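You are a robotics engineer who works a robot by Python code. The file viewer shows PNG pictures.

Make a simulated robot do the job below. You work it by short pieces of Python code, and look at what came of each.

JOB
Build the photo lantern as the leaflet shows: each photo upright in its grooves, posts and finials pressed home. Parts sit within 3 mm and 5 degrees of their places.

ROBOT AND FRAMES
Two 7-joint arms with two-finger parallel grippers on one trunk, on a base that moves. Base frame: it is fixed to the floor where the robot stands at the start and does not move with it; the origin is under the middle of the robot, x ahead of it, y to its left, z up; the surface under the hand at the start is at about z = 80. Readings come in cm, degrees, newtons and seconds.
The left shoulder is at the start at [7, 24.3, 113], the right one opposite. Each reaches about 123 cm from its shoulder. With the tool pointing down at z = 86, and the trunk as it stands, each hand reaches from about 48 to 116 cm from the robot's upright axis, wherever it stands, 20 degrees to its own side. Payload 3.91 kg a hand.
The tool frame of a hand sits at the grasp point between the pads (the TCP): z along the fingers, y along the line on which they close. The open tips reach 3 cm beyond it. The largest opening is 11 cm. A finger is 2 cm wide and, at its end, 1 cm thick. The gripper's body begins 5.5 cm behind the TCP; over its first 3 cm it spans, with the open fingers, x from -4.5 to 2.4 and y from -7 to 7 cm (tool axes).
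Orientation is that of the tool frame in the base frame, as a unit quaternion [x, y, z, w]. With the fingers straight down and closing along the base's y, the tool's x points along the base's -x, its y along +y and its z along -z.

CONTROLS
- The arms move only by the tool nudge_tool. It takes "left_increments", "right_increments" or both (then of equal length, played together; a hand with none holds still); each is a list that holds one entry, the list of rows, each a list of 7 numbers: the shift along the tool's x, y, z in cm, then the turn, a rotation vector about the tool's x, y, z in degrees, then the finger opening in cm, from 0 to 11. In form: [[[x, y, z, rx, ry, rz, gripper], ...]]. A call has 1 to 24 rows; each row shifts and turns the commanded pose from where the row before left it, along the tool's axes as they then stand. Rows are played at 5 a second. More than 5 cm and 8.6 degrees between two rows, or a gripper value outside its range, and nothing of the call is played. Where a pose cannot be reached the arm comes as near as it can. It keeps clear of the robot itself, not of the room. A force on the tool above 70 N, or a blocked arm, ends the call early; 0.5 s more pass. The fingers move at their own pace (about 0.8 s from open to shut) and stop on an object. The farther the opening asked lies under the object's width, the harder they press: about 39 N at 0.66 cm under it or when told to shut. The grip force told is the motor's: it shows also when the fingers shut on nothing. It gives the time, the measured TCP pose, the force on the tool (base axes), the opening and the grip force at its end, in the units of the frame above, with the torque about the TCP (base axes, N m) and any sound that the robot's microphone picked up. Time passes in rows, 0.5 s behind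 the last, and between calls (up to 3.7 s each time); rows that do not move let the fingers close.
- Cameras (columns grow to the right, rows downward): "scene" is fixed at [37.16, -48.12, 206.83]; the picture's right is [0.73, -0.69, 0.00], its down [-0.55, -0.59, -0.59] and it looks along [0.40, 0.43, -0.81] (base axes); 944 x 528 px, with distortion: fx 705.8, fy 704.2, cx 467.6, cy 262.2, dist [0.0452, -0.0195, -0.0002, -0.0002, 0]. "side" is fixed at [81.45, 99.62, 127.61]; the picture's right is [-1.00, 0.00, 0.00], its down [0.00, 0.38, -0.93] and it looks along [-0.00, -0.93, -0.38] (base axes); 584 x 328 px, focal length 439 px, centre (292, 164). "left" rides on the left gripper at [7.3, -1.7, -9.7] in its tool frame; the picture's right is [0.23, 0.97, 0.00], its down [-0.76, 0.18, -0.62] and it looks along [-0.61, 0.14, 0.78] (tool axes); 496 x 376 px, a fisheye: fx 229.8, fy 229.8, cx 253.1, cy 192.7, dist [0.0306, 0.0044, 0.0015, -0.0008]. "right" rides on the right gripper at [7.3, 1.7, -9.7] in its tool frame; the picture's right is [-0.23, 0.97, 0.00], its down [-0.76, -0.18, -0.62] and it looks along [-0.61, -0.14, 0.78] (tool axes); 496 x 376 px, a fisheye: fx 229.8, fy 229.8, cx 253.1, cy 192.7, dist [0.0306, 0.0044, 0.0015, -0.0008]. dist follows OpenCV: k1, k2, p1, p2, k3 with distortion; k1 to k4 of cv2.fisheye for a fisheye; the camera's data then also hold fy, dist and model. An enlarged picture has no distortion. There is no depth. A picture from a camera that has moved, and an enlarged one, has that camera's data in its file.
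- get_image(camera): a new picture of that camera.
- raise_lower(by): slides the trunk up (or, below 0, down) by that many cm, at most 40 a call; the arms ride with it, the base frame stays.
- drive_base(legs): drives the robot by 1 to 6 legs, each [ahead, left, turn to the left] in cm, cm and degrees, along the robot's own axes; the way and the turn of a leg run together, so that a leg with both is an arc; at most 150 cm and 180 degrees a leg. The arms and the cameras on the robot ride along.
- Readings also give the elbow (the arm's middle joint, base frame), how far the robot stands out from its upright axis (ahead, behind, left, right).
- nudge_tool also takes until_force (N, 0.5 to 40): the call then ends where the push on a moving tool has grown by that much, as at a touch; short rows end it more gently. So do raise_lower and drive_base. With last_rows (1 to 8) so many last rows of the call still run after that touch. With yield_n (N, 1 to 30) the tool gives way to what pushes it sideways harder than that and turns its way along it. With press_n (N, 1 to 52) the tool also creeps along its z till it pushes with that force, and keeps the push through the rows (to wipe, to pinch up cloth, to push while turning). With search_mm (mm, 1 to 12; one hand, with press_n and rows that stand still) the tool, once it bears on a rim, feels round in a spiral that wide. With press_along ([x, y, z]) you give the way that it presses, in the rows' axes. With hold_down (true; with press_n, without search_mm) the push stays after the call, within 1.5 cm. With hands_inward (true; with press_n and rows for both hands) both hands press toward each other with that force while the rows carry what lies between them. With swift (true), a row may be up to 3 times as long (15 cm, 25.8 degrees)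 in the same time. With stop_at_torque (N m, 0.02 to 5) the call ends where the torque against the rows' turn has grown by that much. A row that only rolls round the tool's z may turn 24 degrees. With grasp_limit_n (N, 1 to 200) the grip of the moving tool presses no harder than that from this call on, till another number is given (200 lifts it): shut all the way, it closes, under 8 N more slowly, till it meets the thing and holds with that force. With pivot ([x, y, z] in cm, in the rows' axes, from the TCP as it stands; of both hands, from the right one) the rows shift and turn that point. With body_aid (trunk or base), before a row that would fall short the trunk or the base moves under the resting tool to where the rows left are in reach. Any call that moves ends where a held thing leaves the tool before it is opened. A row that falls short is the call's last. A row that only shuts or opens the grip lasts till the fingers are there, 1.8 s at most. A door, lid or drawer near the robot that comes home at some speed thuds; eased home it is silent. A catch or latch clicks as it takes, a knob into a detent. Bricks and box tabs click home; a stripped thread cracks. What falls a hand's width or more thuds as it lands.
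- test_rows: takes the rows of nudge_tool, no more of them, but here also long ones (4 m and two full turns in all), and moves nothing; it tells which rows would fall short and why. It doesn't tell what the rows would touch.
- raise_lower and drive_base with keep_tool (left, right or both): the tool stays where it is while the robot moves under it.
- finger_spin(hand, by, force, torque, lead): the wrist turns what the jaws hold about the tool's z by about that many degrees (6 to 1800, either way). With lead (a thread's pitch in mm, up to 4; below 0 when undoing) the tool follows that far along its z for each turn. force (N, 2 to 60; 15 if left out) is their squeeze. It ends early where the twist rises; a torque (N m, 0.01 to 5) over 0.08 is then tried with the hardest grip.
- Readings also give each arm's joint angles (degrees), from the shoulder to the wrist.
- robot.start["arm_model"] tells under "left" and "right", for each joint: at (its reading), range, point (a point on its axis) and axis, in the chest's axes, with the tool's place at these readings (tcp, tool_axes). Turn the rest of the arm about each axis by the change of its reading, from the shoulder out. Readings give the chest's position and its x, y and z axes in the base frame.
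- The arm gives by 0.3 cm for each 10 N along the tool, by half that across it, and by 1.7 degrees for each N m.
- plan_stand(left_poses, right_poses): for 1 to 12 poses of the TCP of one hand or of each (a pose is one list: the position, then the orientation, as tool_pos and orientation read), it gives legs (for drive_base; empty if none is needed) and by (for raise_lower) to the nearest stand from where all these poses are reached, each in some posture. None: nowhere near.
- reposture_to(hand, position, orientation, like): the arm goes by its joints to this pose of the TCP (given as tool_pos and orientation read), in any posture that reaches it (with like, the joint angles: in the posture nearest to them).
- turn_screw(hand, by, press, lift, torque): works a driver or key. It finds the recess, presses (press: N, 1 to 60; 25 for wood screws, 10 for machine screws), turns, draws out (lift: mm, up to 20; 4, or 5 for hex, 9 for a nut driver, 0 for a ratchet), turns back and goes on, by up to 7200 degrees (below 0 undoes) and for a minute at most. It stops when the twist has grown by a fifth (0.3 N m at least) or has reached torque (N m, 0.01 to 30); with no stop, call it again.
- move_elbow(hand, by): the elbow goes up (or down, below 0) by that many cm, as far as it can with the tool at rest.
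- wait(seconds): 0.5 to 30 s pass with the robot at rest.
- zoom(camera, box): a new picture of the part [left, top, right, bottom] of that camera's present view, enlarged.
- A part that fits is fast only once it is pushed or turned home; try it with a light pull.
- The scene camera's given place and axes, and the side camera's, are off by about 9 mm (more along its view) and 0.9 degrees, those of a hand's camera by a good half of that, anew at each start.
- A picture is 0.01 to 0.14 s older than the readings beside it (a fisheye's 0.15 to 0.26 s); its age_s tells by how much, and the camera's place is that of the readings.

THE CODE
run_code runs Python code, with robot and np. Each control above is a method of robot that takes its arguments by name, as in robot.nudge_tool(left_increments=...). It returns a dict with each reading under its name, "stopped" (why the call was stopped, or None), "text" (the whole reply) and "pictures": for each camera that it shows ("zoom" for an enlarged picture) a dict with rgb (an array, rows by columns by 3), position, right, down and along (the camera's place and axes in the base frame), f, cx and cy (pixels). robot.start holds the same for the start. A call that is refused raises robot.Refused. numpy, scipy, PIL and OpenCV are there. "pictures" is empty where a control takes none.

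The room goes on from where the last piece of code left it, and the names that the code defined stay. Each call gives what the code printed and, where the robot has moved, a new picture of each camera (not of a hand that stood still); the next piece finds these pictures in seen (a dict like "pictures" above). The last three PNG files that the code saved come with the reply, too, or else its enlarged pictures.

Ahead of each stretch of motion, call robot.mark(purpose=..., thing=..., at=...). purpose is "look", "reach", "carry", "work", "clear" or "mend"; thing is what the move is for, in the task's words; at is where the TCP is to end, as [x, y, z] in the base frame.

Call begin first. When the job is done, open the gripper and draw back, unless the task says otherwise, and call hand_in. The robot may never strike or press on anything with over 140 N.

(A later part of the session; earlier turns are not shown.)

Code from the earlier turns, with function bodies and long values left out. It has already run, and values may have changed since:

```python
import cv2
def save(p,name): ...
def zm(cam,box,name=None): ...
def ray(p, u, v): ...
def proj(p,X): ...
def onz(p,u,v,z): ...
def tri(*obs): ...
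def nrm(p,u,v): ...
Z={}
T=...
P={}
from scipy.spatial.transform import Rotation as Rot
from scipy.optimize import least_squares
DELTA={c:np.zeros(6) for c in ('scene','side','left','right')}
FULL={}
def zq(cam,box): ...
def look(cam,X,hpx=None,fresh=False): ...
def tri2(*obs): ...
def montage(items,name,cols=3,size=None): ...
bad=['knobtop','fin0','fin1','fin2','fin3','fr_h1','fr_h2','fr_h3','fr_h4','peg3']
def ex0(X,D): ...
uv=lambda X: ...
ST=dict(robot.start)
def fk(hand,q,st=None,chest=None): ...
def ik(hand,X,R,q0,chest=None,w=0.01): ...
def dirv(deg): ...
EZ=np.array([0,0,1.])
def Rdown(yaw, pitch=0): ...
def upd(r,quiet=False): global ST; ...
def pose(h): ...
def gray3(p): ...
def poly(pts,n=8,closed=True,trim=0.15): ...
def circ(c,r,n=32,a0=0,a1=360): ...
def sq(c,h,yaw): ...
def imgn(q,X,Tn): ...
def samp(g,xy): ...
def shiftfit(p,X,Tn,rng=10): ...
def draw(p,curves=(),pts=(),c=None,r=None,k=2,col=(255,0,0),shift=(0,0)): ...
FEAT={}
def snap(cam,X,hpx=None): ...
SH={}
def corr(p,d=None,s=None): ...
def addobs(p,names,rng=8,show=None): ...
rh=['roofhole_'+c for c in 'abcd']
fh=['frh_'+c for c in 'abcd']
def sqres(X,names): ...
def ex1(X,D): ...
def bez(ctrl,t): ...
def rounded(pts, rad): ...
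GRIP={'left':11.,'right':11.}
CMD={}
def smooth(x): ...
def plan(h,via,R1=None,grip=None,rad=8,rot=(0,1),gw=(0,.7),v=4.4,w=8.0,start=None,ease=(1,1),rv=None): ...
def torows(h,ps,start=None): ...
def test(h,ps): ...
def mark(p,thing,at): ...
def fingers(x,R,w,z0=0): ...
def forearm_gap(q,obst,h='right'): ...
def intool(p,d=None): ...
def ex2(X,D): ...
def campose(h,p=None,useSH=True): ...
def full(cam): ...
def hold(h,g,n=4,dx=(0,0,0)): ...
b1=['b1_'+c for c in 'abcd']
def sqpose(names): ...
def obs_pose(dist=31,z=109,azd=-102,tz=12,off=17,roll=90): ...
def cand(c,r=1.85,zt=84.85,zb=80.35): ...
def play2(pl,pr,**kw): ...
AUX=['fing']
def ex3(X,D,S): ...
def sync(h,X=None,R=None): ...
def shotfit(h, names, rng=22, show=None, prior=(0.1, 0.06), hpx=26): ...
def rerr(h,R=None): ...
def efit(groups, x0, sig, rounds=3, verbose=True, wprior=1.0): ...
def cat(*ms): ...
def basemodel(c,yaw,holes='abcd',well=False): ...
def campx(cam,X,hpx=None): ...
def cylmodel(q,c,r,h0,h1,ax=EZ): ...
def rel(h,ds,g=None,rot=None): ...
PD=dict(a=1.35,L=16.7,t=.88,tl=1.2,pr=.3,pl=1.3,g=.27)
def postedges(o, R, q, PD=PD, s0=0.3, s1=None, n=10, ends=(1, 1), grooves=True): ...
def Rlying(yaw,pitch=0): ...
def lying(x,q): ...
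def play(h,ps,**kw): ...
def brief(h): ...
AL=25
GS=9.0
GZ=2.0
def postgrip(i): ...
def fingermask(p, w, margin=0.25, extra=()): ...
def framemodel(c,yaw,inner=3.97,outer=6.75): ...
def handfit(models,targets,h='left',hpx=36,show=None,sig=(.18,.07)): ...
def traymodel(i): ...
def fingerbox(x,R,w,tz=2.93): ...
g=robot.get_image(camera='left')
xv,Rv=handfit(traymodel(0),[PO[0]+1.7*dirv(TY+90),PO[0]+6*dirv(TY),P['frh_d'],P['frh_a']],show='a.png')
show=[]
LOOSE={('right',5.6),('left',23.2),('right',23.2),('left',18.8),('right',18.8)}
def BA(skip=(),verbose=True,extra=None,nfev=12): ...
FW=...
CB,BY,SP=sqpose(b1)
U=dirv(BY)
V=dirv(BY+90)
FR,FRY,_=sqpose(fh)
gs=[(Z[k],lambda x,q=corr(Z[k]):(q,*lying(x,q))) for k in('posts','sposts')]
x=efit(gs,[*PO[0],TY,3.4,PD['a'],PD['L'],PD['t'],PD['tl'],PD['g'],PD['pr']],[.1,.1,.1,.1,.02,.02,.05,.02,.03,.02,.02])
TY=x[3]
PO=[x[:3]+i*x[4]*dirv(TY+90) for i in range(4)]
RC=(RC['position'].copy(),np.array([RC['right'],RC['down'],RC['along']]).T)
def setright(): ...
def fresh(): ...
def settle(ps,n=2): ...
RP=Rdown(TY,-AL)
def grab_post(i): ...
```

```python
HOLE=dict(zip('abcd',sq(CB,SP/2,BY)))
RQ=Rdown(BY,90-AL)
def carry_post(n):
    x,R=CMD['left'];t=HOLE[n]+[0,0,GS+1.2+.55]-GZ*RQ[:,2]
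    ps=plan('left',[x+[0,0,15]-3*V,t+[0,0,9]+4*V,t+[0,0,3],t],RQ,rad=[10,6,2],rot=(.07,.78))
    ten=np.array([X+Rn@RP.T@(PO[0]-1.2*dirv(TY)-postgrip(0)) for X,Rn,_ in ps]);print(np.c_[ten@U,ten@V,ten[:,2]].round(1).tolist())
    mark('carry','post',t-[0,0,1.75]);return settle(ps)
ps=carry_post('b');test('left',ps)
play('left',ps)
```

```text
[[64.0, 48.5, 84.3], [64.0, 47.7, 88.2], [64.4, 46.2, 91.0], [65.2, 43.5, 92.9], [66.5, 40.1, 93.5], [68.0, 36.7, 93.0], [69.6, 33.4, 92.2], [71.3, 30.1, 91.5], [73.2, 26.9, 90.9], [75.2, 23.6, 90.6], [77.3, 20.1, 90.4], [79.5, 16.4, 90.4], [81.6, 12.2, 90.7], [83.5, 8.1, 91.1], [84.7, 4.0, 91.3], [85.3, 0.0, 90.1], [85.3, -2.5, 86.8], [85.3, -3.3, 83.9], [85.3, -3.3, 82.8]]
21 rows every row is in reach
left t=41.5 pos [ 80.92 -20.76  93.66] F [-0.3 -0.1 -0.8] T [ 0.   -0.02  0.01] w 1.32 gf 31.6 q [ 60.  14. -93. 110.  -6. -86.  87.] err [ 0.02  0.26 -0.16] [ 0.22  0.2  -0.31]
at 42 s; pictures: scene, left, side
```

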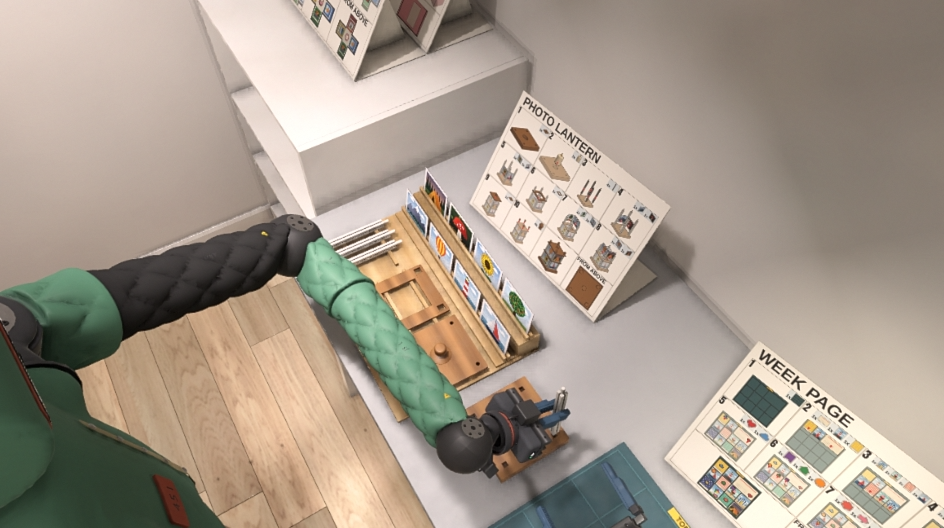

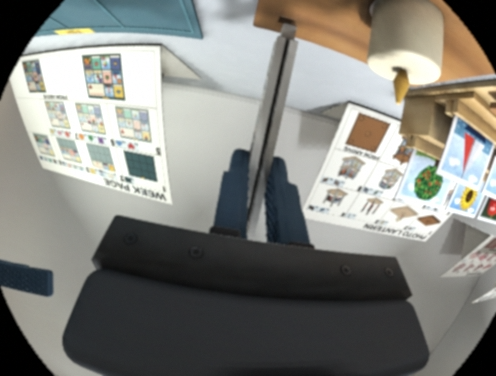

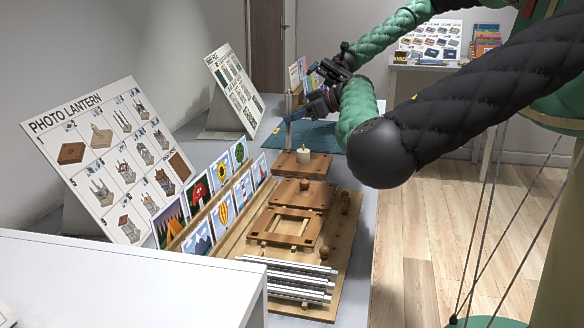

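```python
def Rup(yaw): return np.c_[dirv(yaw),dirv(yaw+90),EZ]
def rv2R(rv): return Rot.from_rotvec(np.radians(rv)).as_matrix()
def handmask(p,h='left',margin=.3):
    # pixels of picture p hidden by the left hand
    q=corr(p);x,R=campose(h);w=ST[h+'_grip_width'];H,Wd=p['rgb'].shape[:2];m=np.ones((H,Wd),np.uint8)
    boxes=[[(a,b,c) for a in(-1.1-margin,1.1+margin) for b in(-w/2-1.5-margin,w/2+1.5+margin) for c in(-5.5,3+margin)],
           [(a,b,c) for a in(-4.5,2.5) for b in(-5.8,5.8) for c in(-5.3,-12)],[(a,b,c) for a in(5,10.5) for b in(-3.8,0) for c in(-8.5,-13)],[(a,b,c) for a in(-4.3,4.3) for b in(-4.3,4.3) for c in(-11,-23)]]
    for B in boxes:
        a=proj(q,x+np.array(B,float)@R.T);cv2.fillConvexPoly(m,cv2.convexHull(np.clip(a,-2e4,2e4).astype(np.int32)),0)
    p['mask']=(m>0)&p.get('mask',True);return p
def refit_right(holes='abcd',show=None):
    global RC
    pr=[handmask(snap('right',HOLE[n],30)) for n in holes]
    bm=basemodel(CB,BY,holes);s0=SH[pr[0]['shot']]
    s=efit([(p,lambda x,p=p:(corr(p,None,s0+x),*bm)) for p in pr],np.zeros(6),[.05]*3+[.02]*3)
    return s
def fitpost(o0,R0,show='a.png',sig=(.25,.6),held=True):
    pics=[snap('right',o0+[0,0,z],34) for z in(1.5,13)]+[snap('side',o0+[0,0,z]) for z in(2,13)]+[snap('scene',o0+[0,0,7])]
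    pics=[handmask(p) for p in pics]
    def f(x,q): return (q,*postedges(o0+x[:3],rv2R(x[3:])@R0,q,n=24))
    x=efit([(p,lambda x,q=corr(p):f(x,q)) for p in pics],np.zeros(6),np.repeat(sig,3))
    o,R=o0+x[:3],rv2R(x[3:])@R0
    if show:
        ims=[]
        for p,c,r in zip(pics,(0,14,0,14,14),(140,140,60,60,110)):
            ims.append(draw(p,curves=[np.array(sq(h,.49,BY)*2)[:5] for h in HOLE.values()],pts=[postedges(o,R,corr(p),n=24)[0]],c=o+[0,0,c],r=r,k=240/r))
        montage(ims,show,3)
    return o,R
def posterr(o,R,n):
    rv=np.degrees(Rot.from_matrix(R@Rup(BY).T).as_rotvec());e=o-1.2*R[:,2]-HOLE[n]
    print('tenon tip off (u,v,z)',np.array([e@U,e@V,e[2]]),'tilt about u,v,z',np.array([rv@U,rv@V,rv[2]]));return e,rv
refit_right('acd')
xv,Rv=campose('left');o0=xv+GZ*Rv[:,2]-[0,0,GS]
o,R=fitpost(o0,Rup(BY));e,rv=posterr(o,R,'b')
```

```text
fit [0.013, 0.019, -0.024, -0.001, 0.001, 0.0] sd [0.017, 0.029, 0.026, 0.019, 0.019, 0.019] inl [('right', 38, 0.66), ('right', 38, 0.76), ('right', 32, 0.78)]
fit [0.01, 0.13, 0.058, 0.11, -0.12, -0.216] sd [0.009, 0.014, 0.011, 0.075, 0.053, 0.381] inl [('right', 92, 0.95), ('right', 62, 0.69), ('side', 103, 0.67), ('side', 93, 0.72), ('scene', 25, 0.36)]
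tenon tip off (u,v,z) [-0.06  0.34  0.42] tilt about u,v,z [ 0.13 -0.09 -0.22]
at 42 s; pictures: a.png
```

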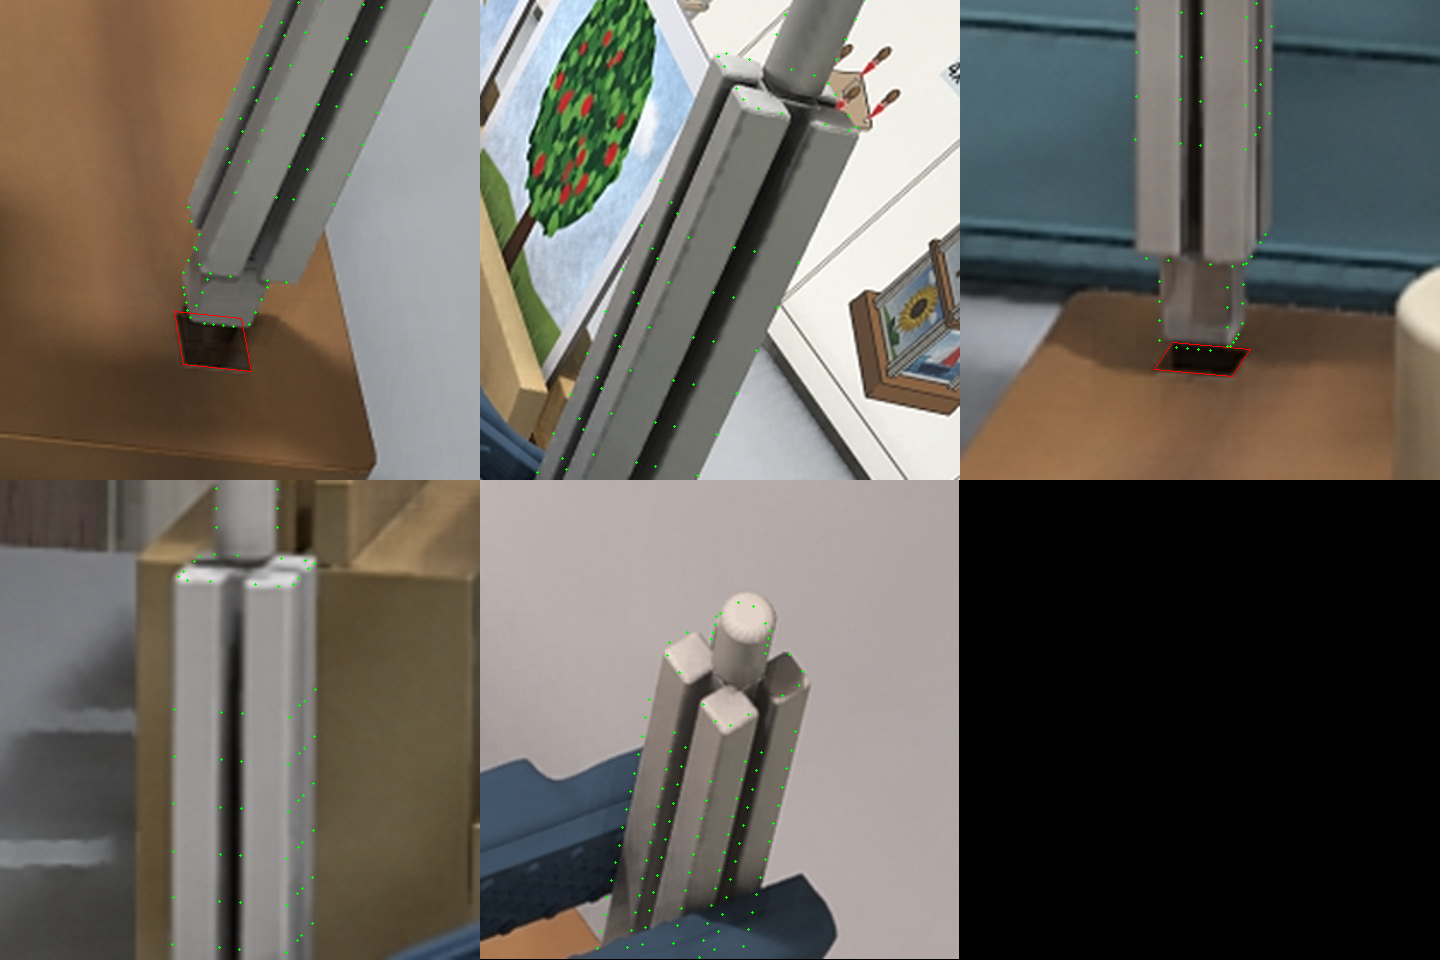

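```python
def lefthole(n,o,R,show='a.png'):
    key=('left',ST['clock']);SH.pop(key,None)
    p=snap('left',HOLE[n]+[0,0,1.5],26);q0=corr(p)
    bm=cat(poly(sq(HOLE[n],.49,BY),10),poly(sq(CB,7.45,BY),50,trim=.03))
    # x: shot shift (3), post shift (3)
    pm=lambda x,q:postedges(o+x[3:],R,q,n=40)
    x=efit([(p,lambda x:(corr(p,None,np.r_[x[:3],0,0,0]),*bm)),(p,lambda x:(corr(p,None,np.r_[x[:3],0,0,0]),*pm(x,q0)))],np.zeros(6),[.15,.15,.15,.03,.12,.05])
    SH[key]=np.r_[x[:3],0,0,0]
    im=draw(p,pts=[bm[0],pm(x,q0)[0]],k=2);im.save(show);return o+x[3:]
o2=lefthole('b',o,R);posterr(o2,R,'b')
```

```text
fit [-0.082, 0.178, 0.023, -0.0, 0.027, 0.0] sd [0.042, 0.01, 0.024, 0.028, 0.009, 0.016] inl [('left', 65, 0.62), ('left', 40, 0.72)]
tenon tip off (u,v,z) [-0.06  0.37  0.42] tilt about u,v,z [ 0.13 -0.09 -0.22]
at 42 s; pictures: a.png
```

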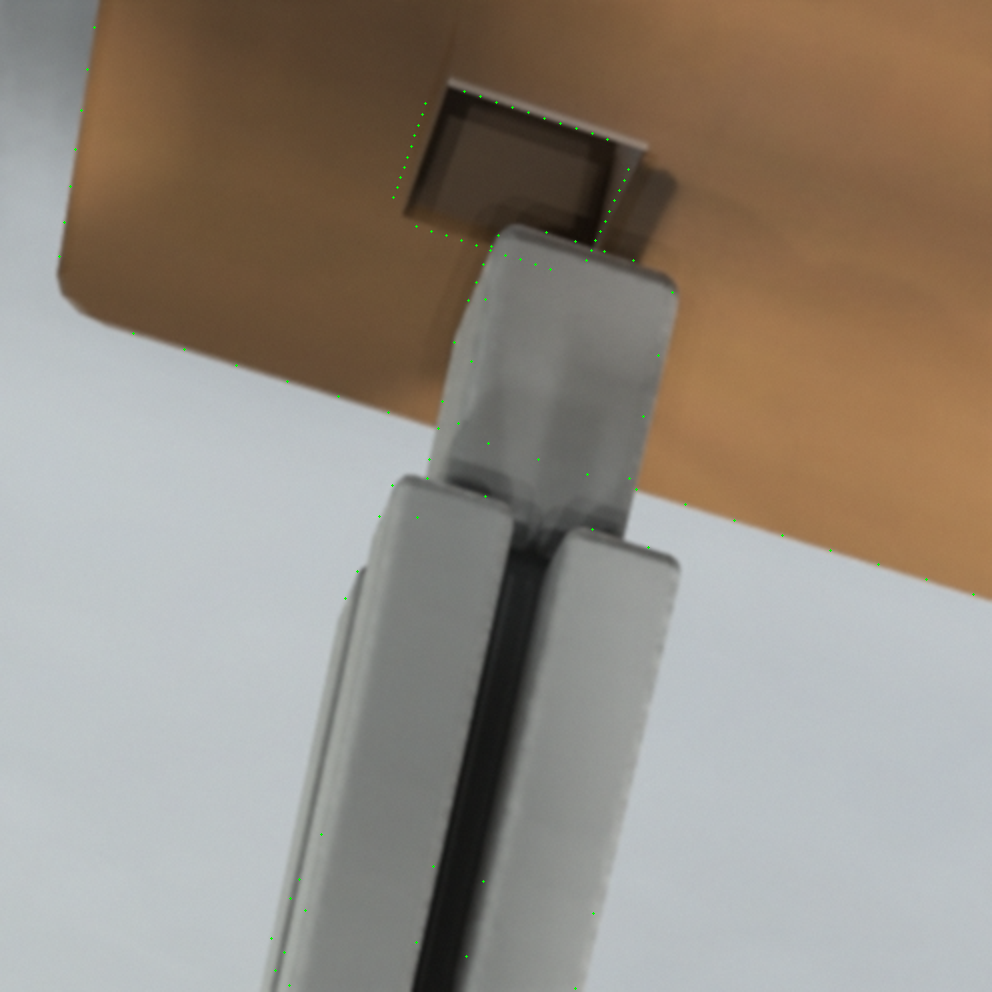

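```python
def corrrows(h,e,rv,pivot,downs):
    # undo offset e and tilt rv (deg, about pivot), and go down by each of downs
    x,R=CMD[h];Rc=rv2R(-np.array(rv));x2=pivot+Rc@(x-pivot)-np.array([e[0],e[1],0])
    return [(x2-[0,0,d],Rc@R,GRIP[h]) for d in downs]
ps=corrrows('left',e,rv*[1,1,1],HOLE['b'],[.1,.25,.25,.25])
play('left',ps)
o,R=fitpost(o-[e[0],e[1],.25],Rup(BY),sig=(.1,.3),show='b.png');e,rv=posterr(o,R,'b')
o2=lefthole('b',o,R);posterr(o2,R,'b')
```

```text
left t=42.4 pos [ 80.93 -21.05  93.28] F [-0.2 -0.4 -0.5] T [-0.03 -0.03  0.01] w 1.32 gf 31.0 q [ 60.  13. -93. 110.  -6. -86.  87.] err [ 0.13  0.27 -0.26] [ 0.38 -0.07 -0.48]
fit [0.063, 0.023, 0.014, 0.002, 0.007, -0.112] sd [0.009, 0.013, 0.011, 0.079, 0.054, 0.257] inl [('right', 92, 0.96), ('right', 62, 0.66), ('side', 103, 0.78), ('side', 89, 0.7), ('scene', 23, 0.22)]
tenon tip off (u,v,z) [0.05 0.03 0.18] tilt about u,v,z [ 0.    0.01 -0.11]
fit [-0.119, 0.051, -0.012, -0.002, -0.086, -0.006] sd [0.04, 0.007, 0.022, 0.028, 0.007, 0.017] inl [('left', 64, 0.58), ('left', 43, 0.58)]
tenon tip off (u,v,z) [ 0.07 -0.05  0.18] tilt about u,v,z [ 0.    0.01 -0.11]
at 42 s; pictures: scene, left, side, b.png, a.png
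```

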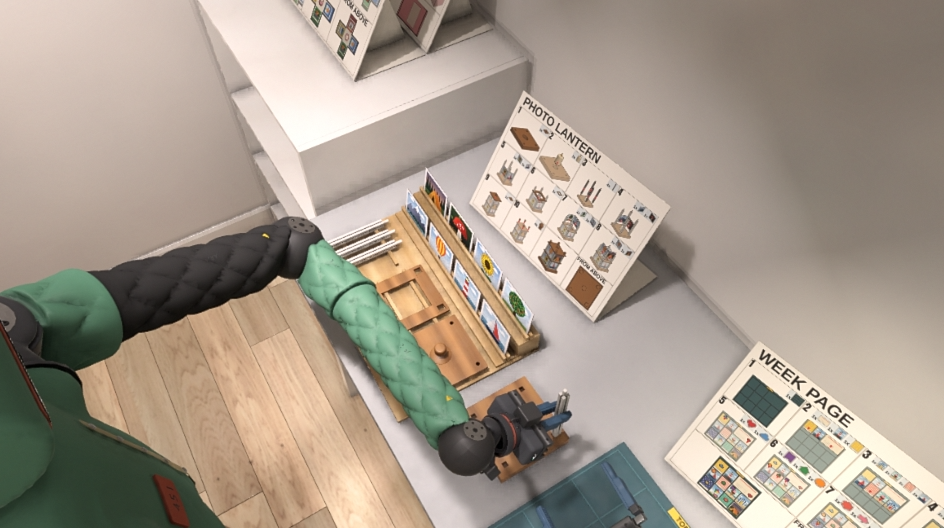

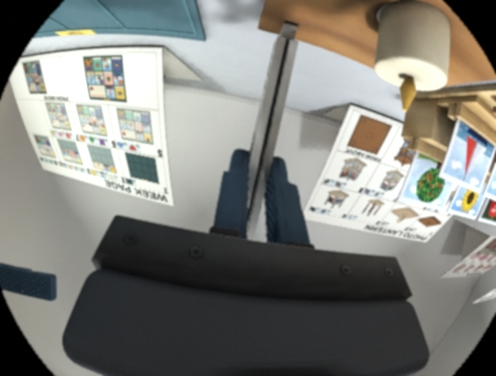

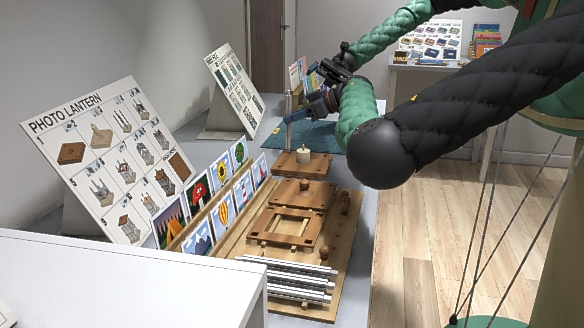

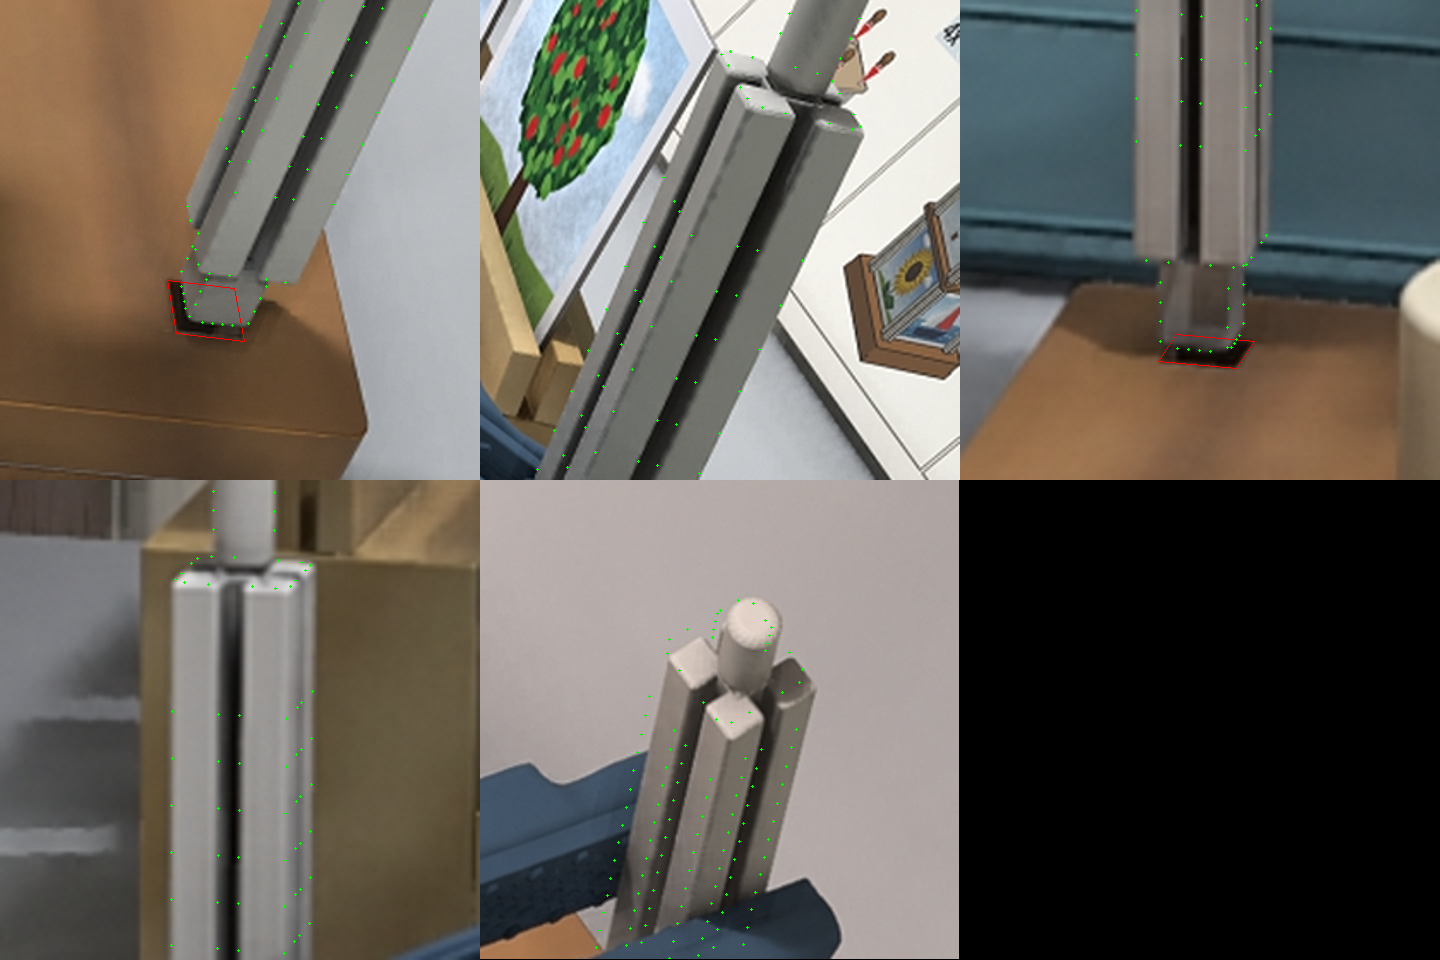

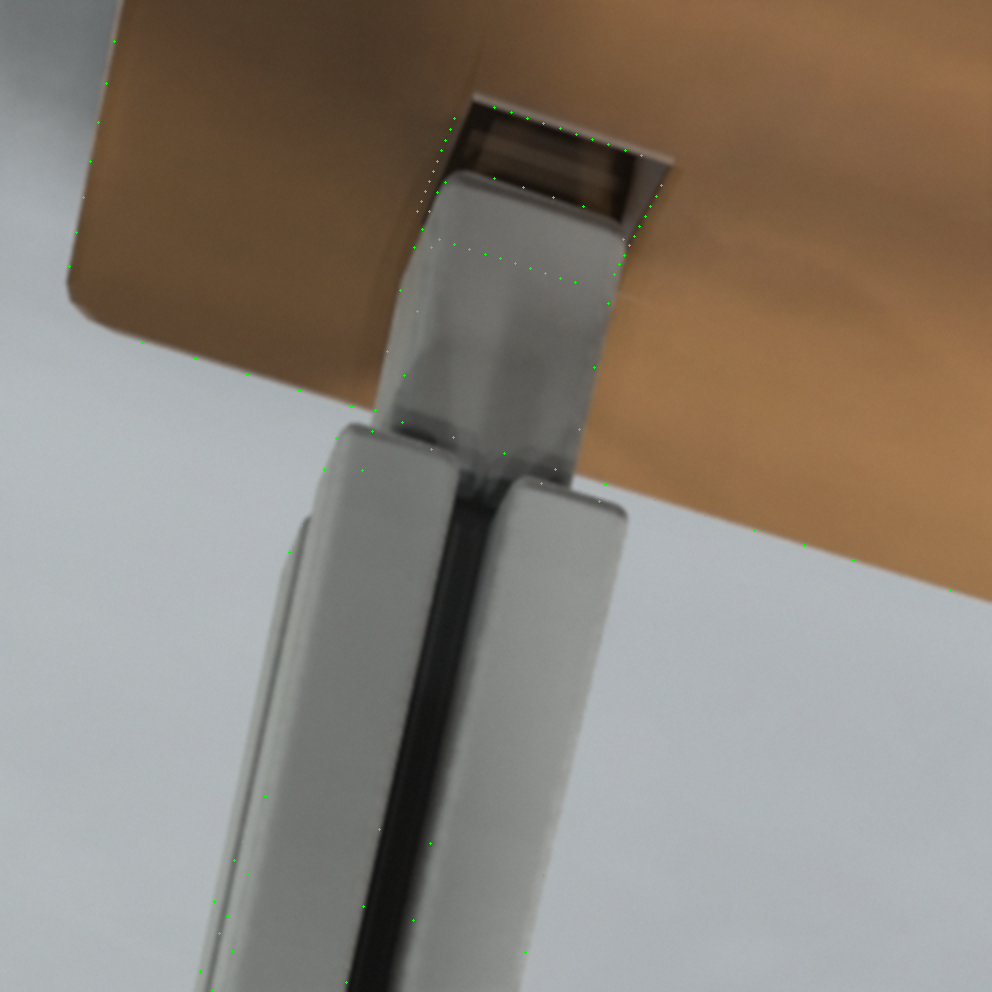

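```python
mark('work','post',CMD['left'][0]-[0,0,1.4])
e=0.06*U-0.07*V
ps=corrrows('left',e,np.zeros(3),HOLE['b'],[.05,.25,.5,.75,1.0,1.2,1.4,1.6,1.8])
z0=campose('left',useSH=False)[0][2]
play('left',settle(ps),until_force=10)
print(z0-campose('left',useSH=False)[0][2])
def peek(n,name='a.png'):
    ims=[draw(snap(c,HOLE[n]+[0,0,1],h),c=HOLE[n]+[0,0,1],r=r,k=240/r) for c,h,r in(('right',24,160),('side',None,60),('left',26,240))]
    montage(ims,name,3)
peek('b')
```

```text
left t=44.9 pos [ 80.84 -20.97  92.  ] F [ 0.4  0.  -0.1] T [-0.06  0.    0.01] w 1.32 gf 31.2 q [ 59.  13. -93. 109.  -7. -85.  87.] err [0.01 0.21 0.3 ] [ 0.26 -0.01 -0.48]
  >> ['heard: snap', "stopped in row 10 (left hand): the force on the tool changed by as much as was asked; the commanded pose now lies on the row's line, as far along as the tool got"]
1.192042801391409
at 45 s; pictures: scene, left, side, a.png
```

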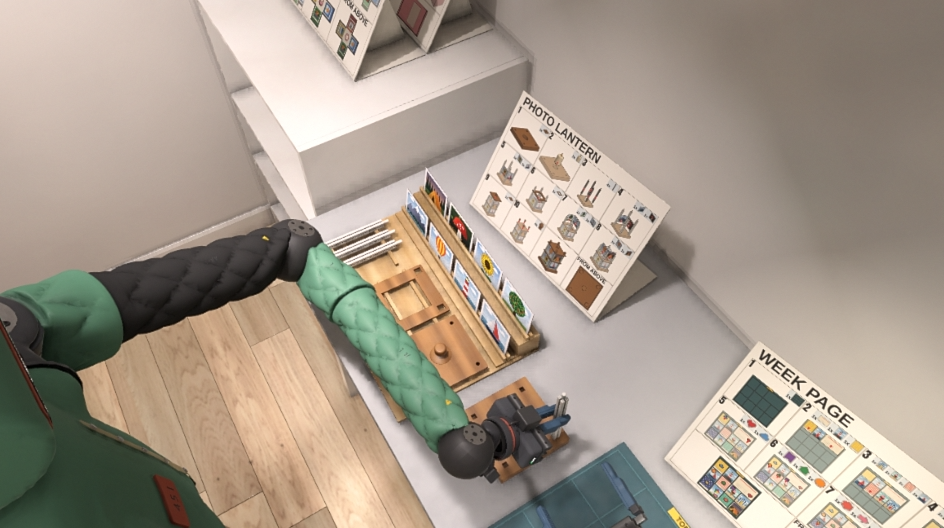

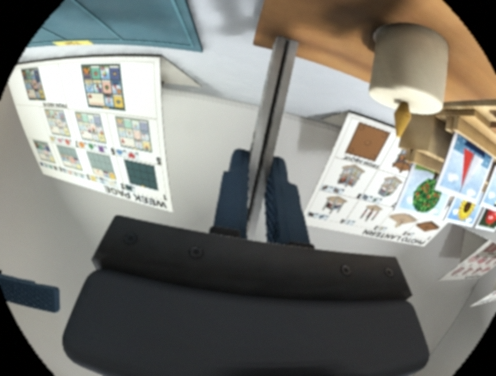

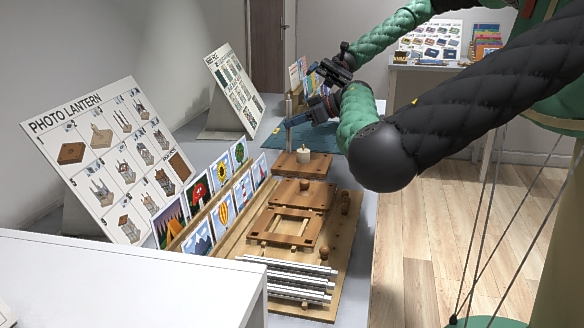

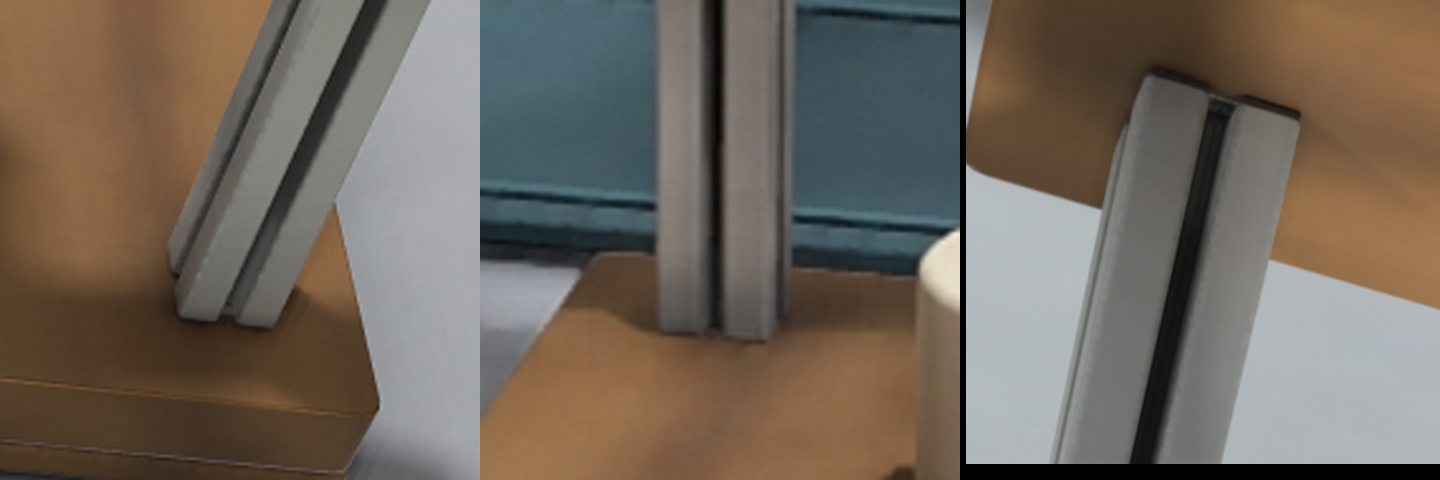

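```python
def handmask(p,h='left',margin=.2):
    q=corr(p);x,R=campose(h);w=ST[h+'_grip_width'];H,Wd=p['rgb'].shape[:2];m=np.ones((H,Wd),np.uint8)
    boxes=[[(a,s*b,c) for a in(-1.05-margin,1.05+margin) for b in(w/2,w/2+1.5+margin) for c in(-5.5,3+margin)] for s in(-1,1)]
    boxes+=[[(a,b,c) for a in(-2.6,2.6) for b in(-5.8,5.8) for c in(-5.3,-12)],[(a,b,c) for a in(-4.7,0) for b in(-2,2) for c in(-6,-12)],[(a,b,c) for a in(6,10.5) for b in(-3.8,0) for c in(-8.5,-13)],[(a,b,c) for a in(-4.,4.) for b in(-4.,4.) for c in(-11,-23)]]
    for B in boxes:
        a=proj(q,x+np.array(B,float)@R.T);cv2.fillConvexPoly(m,cv2.convexHull(np.clip(a,-2e4,2e4).astype(np.int32)),0)
    p['mask']=(m>0)&p.get('mask',True);return p
def fitpost(n,o0,show='a.png',sig=(.25,.5),ends=(1,1)):
    key=('left',ST['clock']);SH.pop(key,None);R0=Rup(BY)
    pics=[snap('right',o0+[0,0,z],34) for z in(1.5,13)]+[snap('side',o0+[0,0,z]) for z in(2,13)]+[snap('scene',o0+[0,0,7])]
    pics=[handmask(p) for p in pics]
    pl=snap('left',HOLE[n]+[0,0,1.5],28)
    def f(x,q,n=24): return (q,*postedges(o0+x[:3],rv2R(x[3:6])@R0,q,n=n,ends=ends))
    ql=lambda x:corr(pl,None,np.r_[x[6:9],0,0,0])
    bm=cat(*[poly(sq(HOLE[n],.47,BY),10)]*ends[0],poly(sq(CB,7.43,BY),50,trim=.03))
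    gs=[(p,lambda x,q=corr(p):f(x,q)) for p in pics]+[(pl,lambda x:(ql(x),*bm)),(pl,lambda x:(ql(x),*f(x,corr(pl),40)[1:]))]
    x=efit(gs,np.zeros(9),np.r_[np.repeat(sig,3),.15,.15,.15])
    SH[key]=np.r_[x[6:],0,0,0]
    o,R=o0+x[:3],rv2R(x[3:6])@R0
    if show:
        ims=[]
        for p,c,r in zip(pics+[pl],(0,14,0,14,14,0),(140,140,60,60,110,240)):
            ims.append(draw(p,curves=[np.array(sq(h,.47,BY)*2)[:5] for h in HOLE.values()],pts=[postedges(o,R,corr(p),n=24,ends=ends)[0]],c=o+[0,0,c],r=r,k=240/r))
        montage(ims,show,3)
    return o,R
o,R=fitpost('b',HOLE['b'],sig=(.1,.4),ends=(0,1),show='b.png');print(o-HOLE['b']);posterr(o,R,'b')
POST={'b':(o,R)}
def next_post(i):
    x,R=CMD['left'];pre=postgrip(i)+[0,0,3.2];back=x-4.5*R[:,2]
    mark('clear','post',back)
    play('left',rel('left',[[0,0,0],[0,0,0]],3.0))
    mark('reach','post',postgrip(i))
    ps=plan('left',[back-2*R[:,2],pre+[0,0,11]-12*V-3*U,pre+[0,0,4],pre],RP,2.1,rad=[4,10,3],rot=(.1,.88),gw=(.3,.8))
    play('left',settle(ps))
    xv,Rv=handfit(traymodel(i),[PO[i]+1.0*dirv(TY+90),PO[i]+6*dirv(TY),P['frh_d']],show='a.png')
    print('vis err',xv-CMD['left'][0],rerr('left'))
next_post(1)
```

```text
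fit [-0.001, 0.034, 0.06, 0.348, -0.124, -0.208, 0.246, 0.175, -0.228] sd [0.01, 0.011, 0.016, 0.082, 0.071, 0.259, 0.061, 0.014, 0.026] inl [('right', 67, 0.96), ('right', 63, 0.68), ('side', 76, 0.67), ('side', 94, 0.67), ('scene', 51, 0.33), ('left', 25, 0.76), ('left', 43, 0.81)]
[-0.    0.03  0.06]
tenon tip off (u,v,z) [-0.01  0.04 -1.14] tilt about u,v,z [ 0.37 -0.05 -0.21]
left t=45.6 pos [ 80.83 -20.97  91.99] F [ 0.2  0.5 -0.5] T [-0.03  0.01 -0.02] w 3.01 gf 0.1 q [ 59.  13. -93. 109.  -7. -85.  87.] err [-0.01 -0.   -0.01] [0.05 0.05 0.01]
left t=49.7 pos [84.14 34.82 87.35] F [ 0.5 -0.5  0. ] T [ 0.01 -0.03 -0.02] w 2.06 gf 0.0 q [  65.   52.  -81.   95.   86. -102.   30.] err [-0.32 -0.04 -0.13] [-0.19  0.09  0.22]
fit [0.06, 0.134, 0.237, -0.013, -0.011, 0.028] sd [0.024, 0.022, 0.018, 0.064, 0.067, 0.038] inl [('left', 91, 0.73), ('left', 61, 0.51), ('left', 20, 0.35)]
vis err [-0.25 -0.05  0.11] [-0.21  0.08  0.25]
at 50 s; pictures: scene, left, side, b.png, a.png
```

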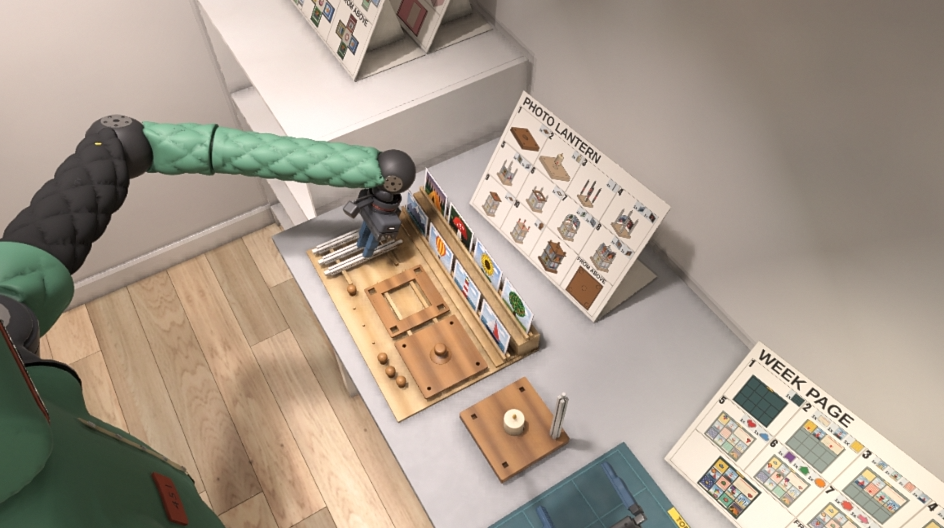

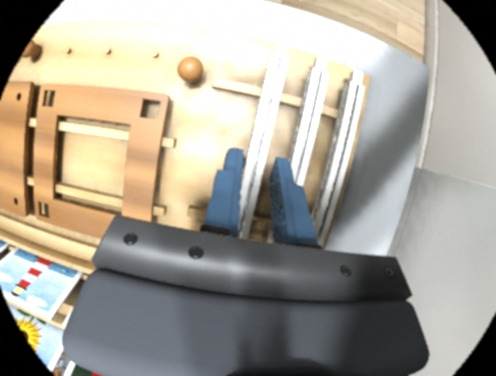

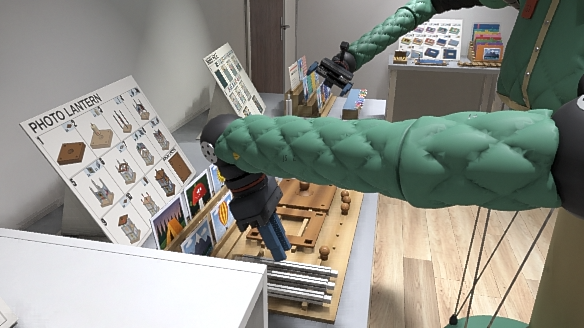

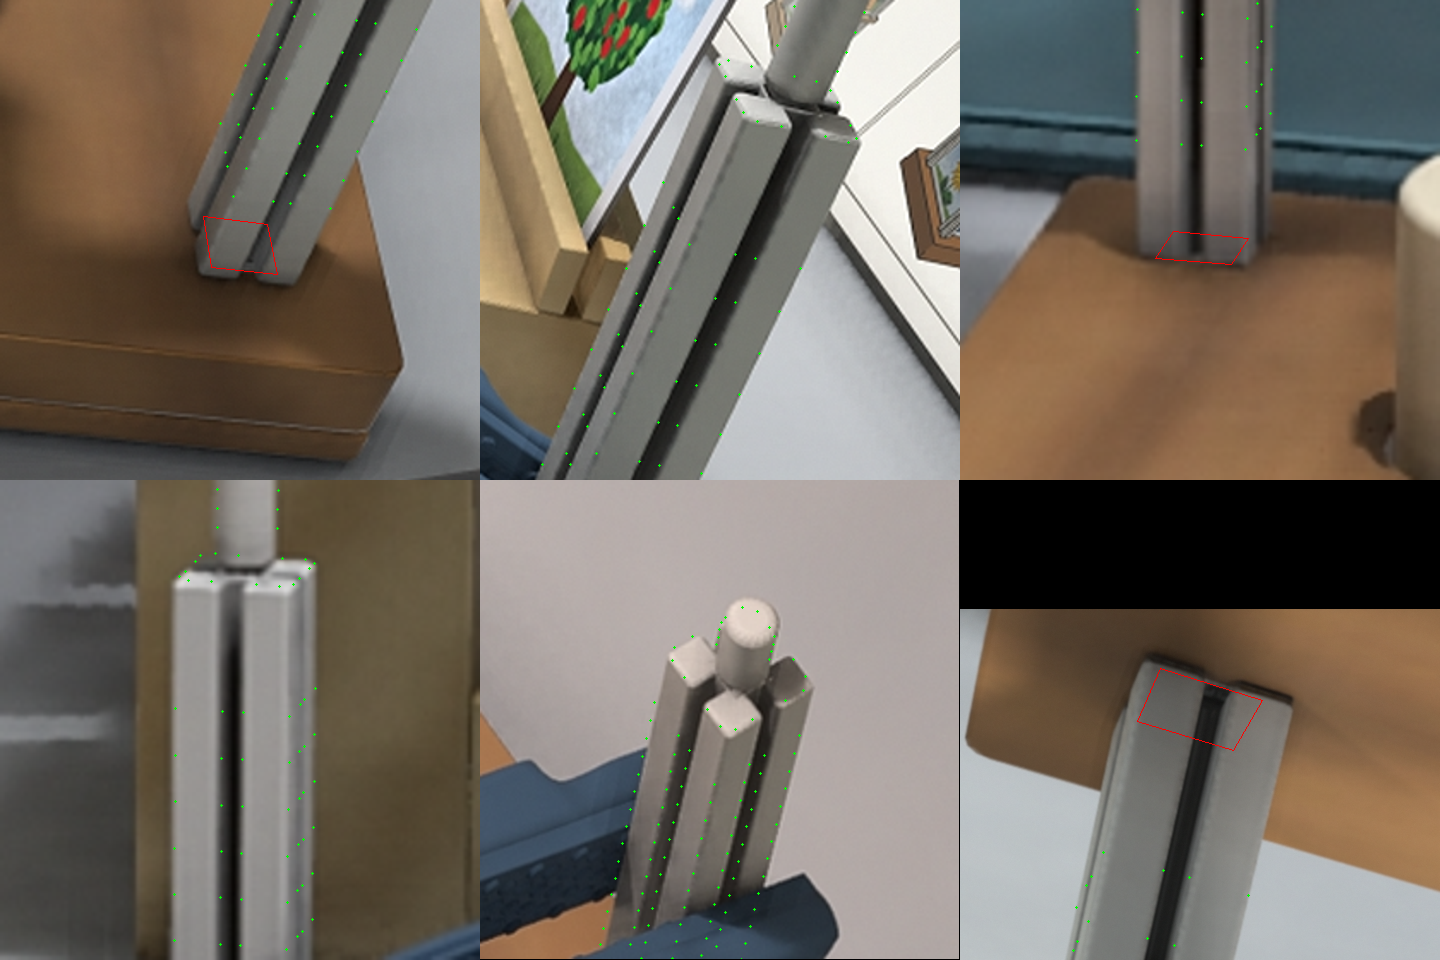

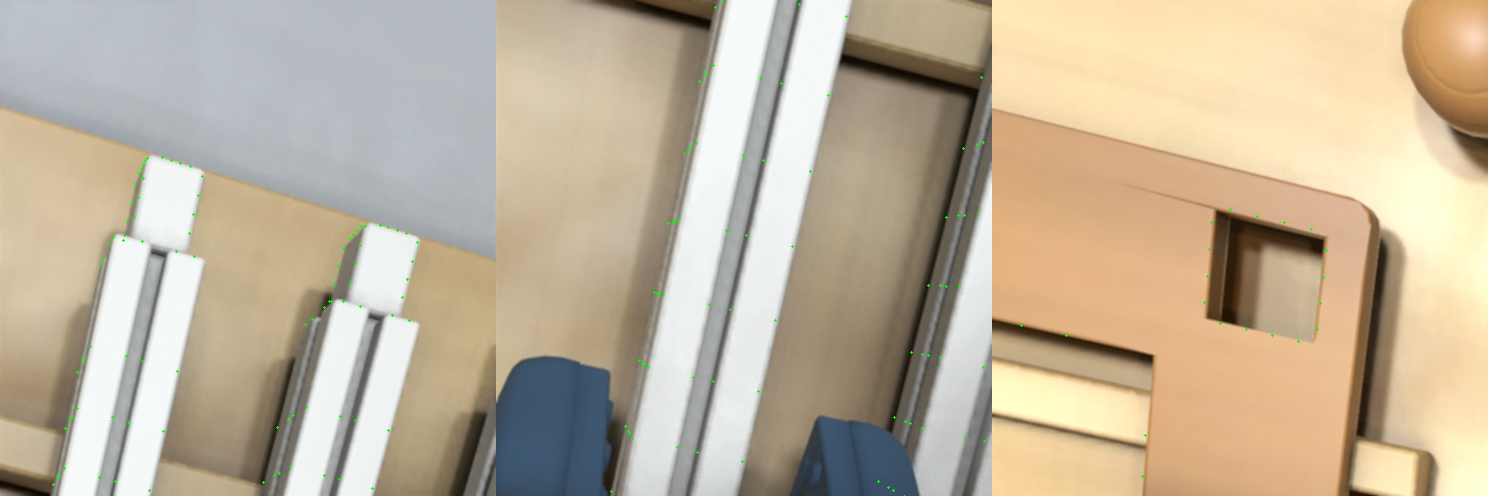

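```python
def fitbase(holes,show=None):
    pics=[handmask(p) for p in [snap('scene',CB),snap('side',CB)]+[snap('right',HOLE[n],30) for n in 'abcd']]
    x=efit([(p,lambda x,q=corr(p):(q,*basemodel(CB+[x[0],x[1],0],BY+x[2],holes))) for p in pics],np.zeros(3),[.08,.08,.4])
    if show: montage([draw(p,pts=[basemodel(CB+[x[0],x[1],0],BY+x[2],holes)[0]],k=1) for p in pics],show,3)
    return x
fitbase('acd')
sync('left');grab_post(1)
ps=carry_post('c');play('left',ps)
xv,Rv=campose('left');o0=xv+GZ*Rv[:,2]-[0,0,GS]
o,R=fitpost('c',o0);e,rv=posterr(o,R,'c')
```

```text
fit [-0.023, -0.057, -0.138] sd [0.006, 0.007, 0.056] inl [('scene', 119, 0.81), ('side', 88, 0.1), ('right', 39, 0.36), ('right', 17, 0.59), ('right', 42, 0.48), ('right', 42, 0.4)]
left t=51.7 pos [84.49 34.76 84.09] F [-0.5 -0.1  0.4] T [ 0.    0.02 -0.01] w 1.33 gf 30.1 q [  63.   50.  -82.   93.   84. -100.   29.] err [ 0.06  0.02 -0.16] [-0.08  0.13 -0.18]
[[64.1, 51.9, 84.3], [64.1, 51.1, 88.0], [64.6, 49.5, 90.7], [65.6, 47.2, 92.3], [66.9, 44.4, 92.8], [68.4, 41.4, 92.5], [70.1, 38.5, 91.8], [72.0, 35.6, 91.2], [73.9, 32.7, 90.7], [76.0, 29.8, 90.5], [78.1, 26.6, 90.4], [80.4, 23.1, 90.5], [82.7, 19.0, 90.9], [84.6, 14.9, 91.3], [85.2, 10.9, 90.1], [85.3, 8.3, 86.9], [85.3, 7.5, 83.9], [85.3, 7.5, 82.8]]
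left t=56.0 pos [ 83.02 -10.3   93.57] F [-0.8  0.2  0.1] T [ 0.02  0.02 -0.05] w 1.33 gf 30.5 q [ 54.  25. -85. 116.  -8. -79.  80.] err [-0.15  0.15 -0.22] [ 0.14  0.12 -0.19]
fit [-0.238, 0.039, -0.186, 0.145, -0.023, -0.189, 0.171, -0.011, -0.217] sd [0.007, 0.008, 0.007, 0.058, 0.045, 0.292, 0.048, 0.006, 0.026] inl [('right', 104, 0.9), ('right', 74, 0.82), ('side', 107, 0.74), ('side', 85, 0.8), ('scene', 88, 0.89), ('left', 64, 0.5), ('left', 47, 0.7)]
tenon tip off (u,v,z) [-0.38  0.1   0.17] tilt about u,v,z [ 0.15  0.01 -0.19]
at 56 s; pictures: scene, left, side, a.png
```

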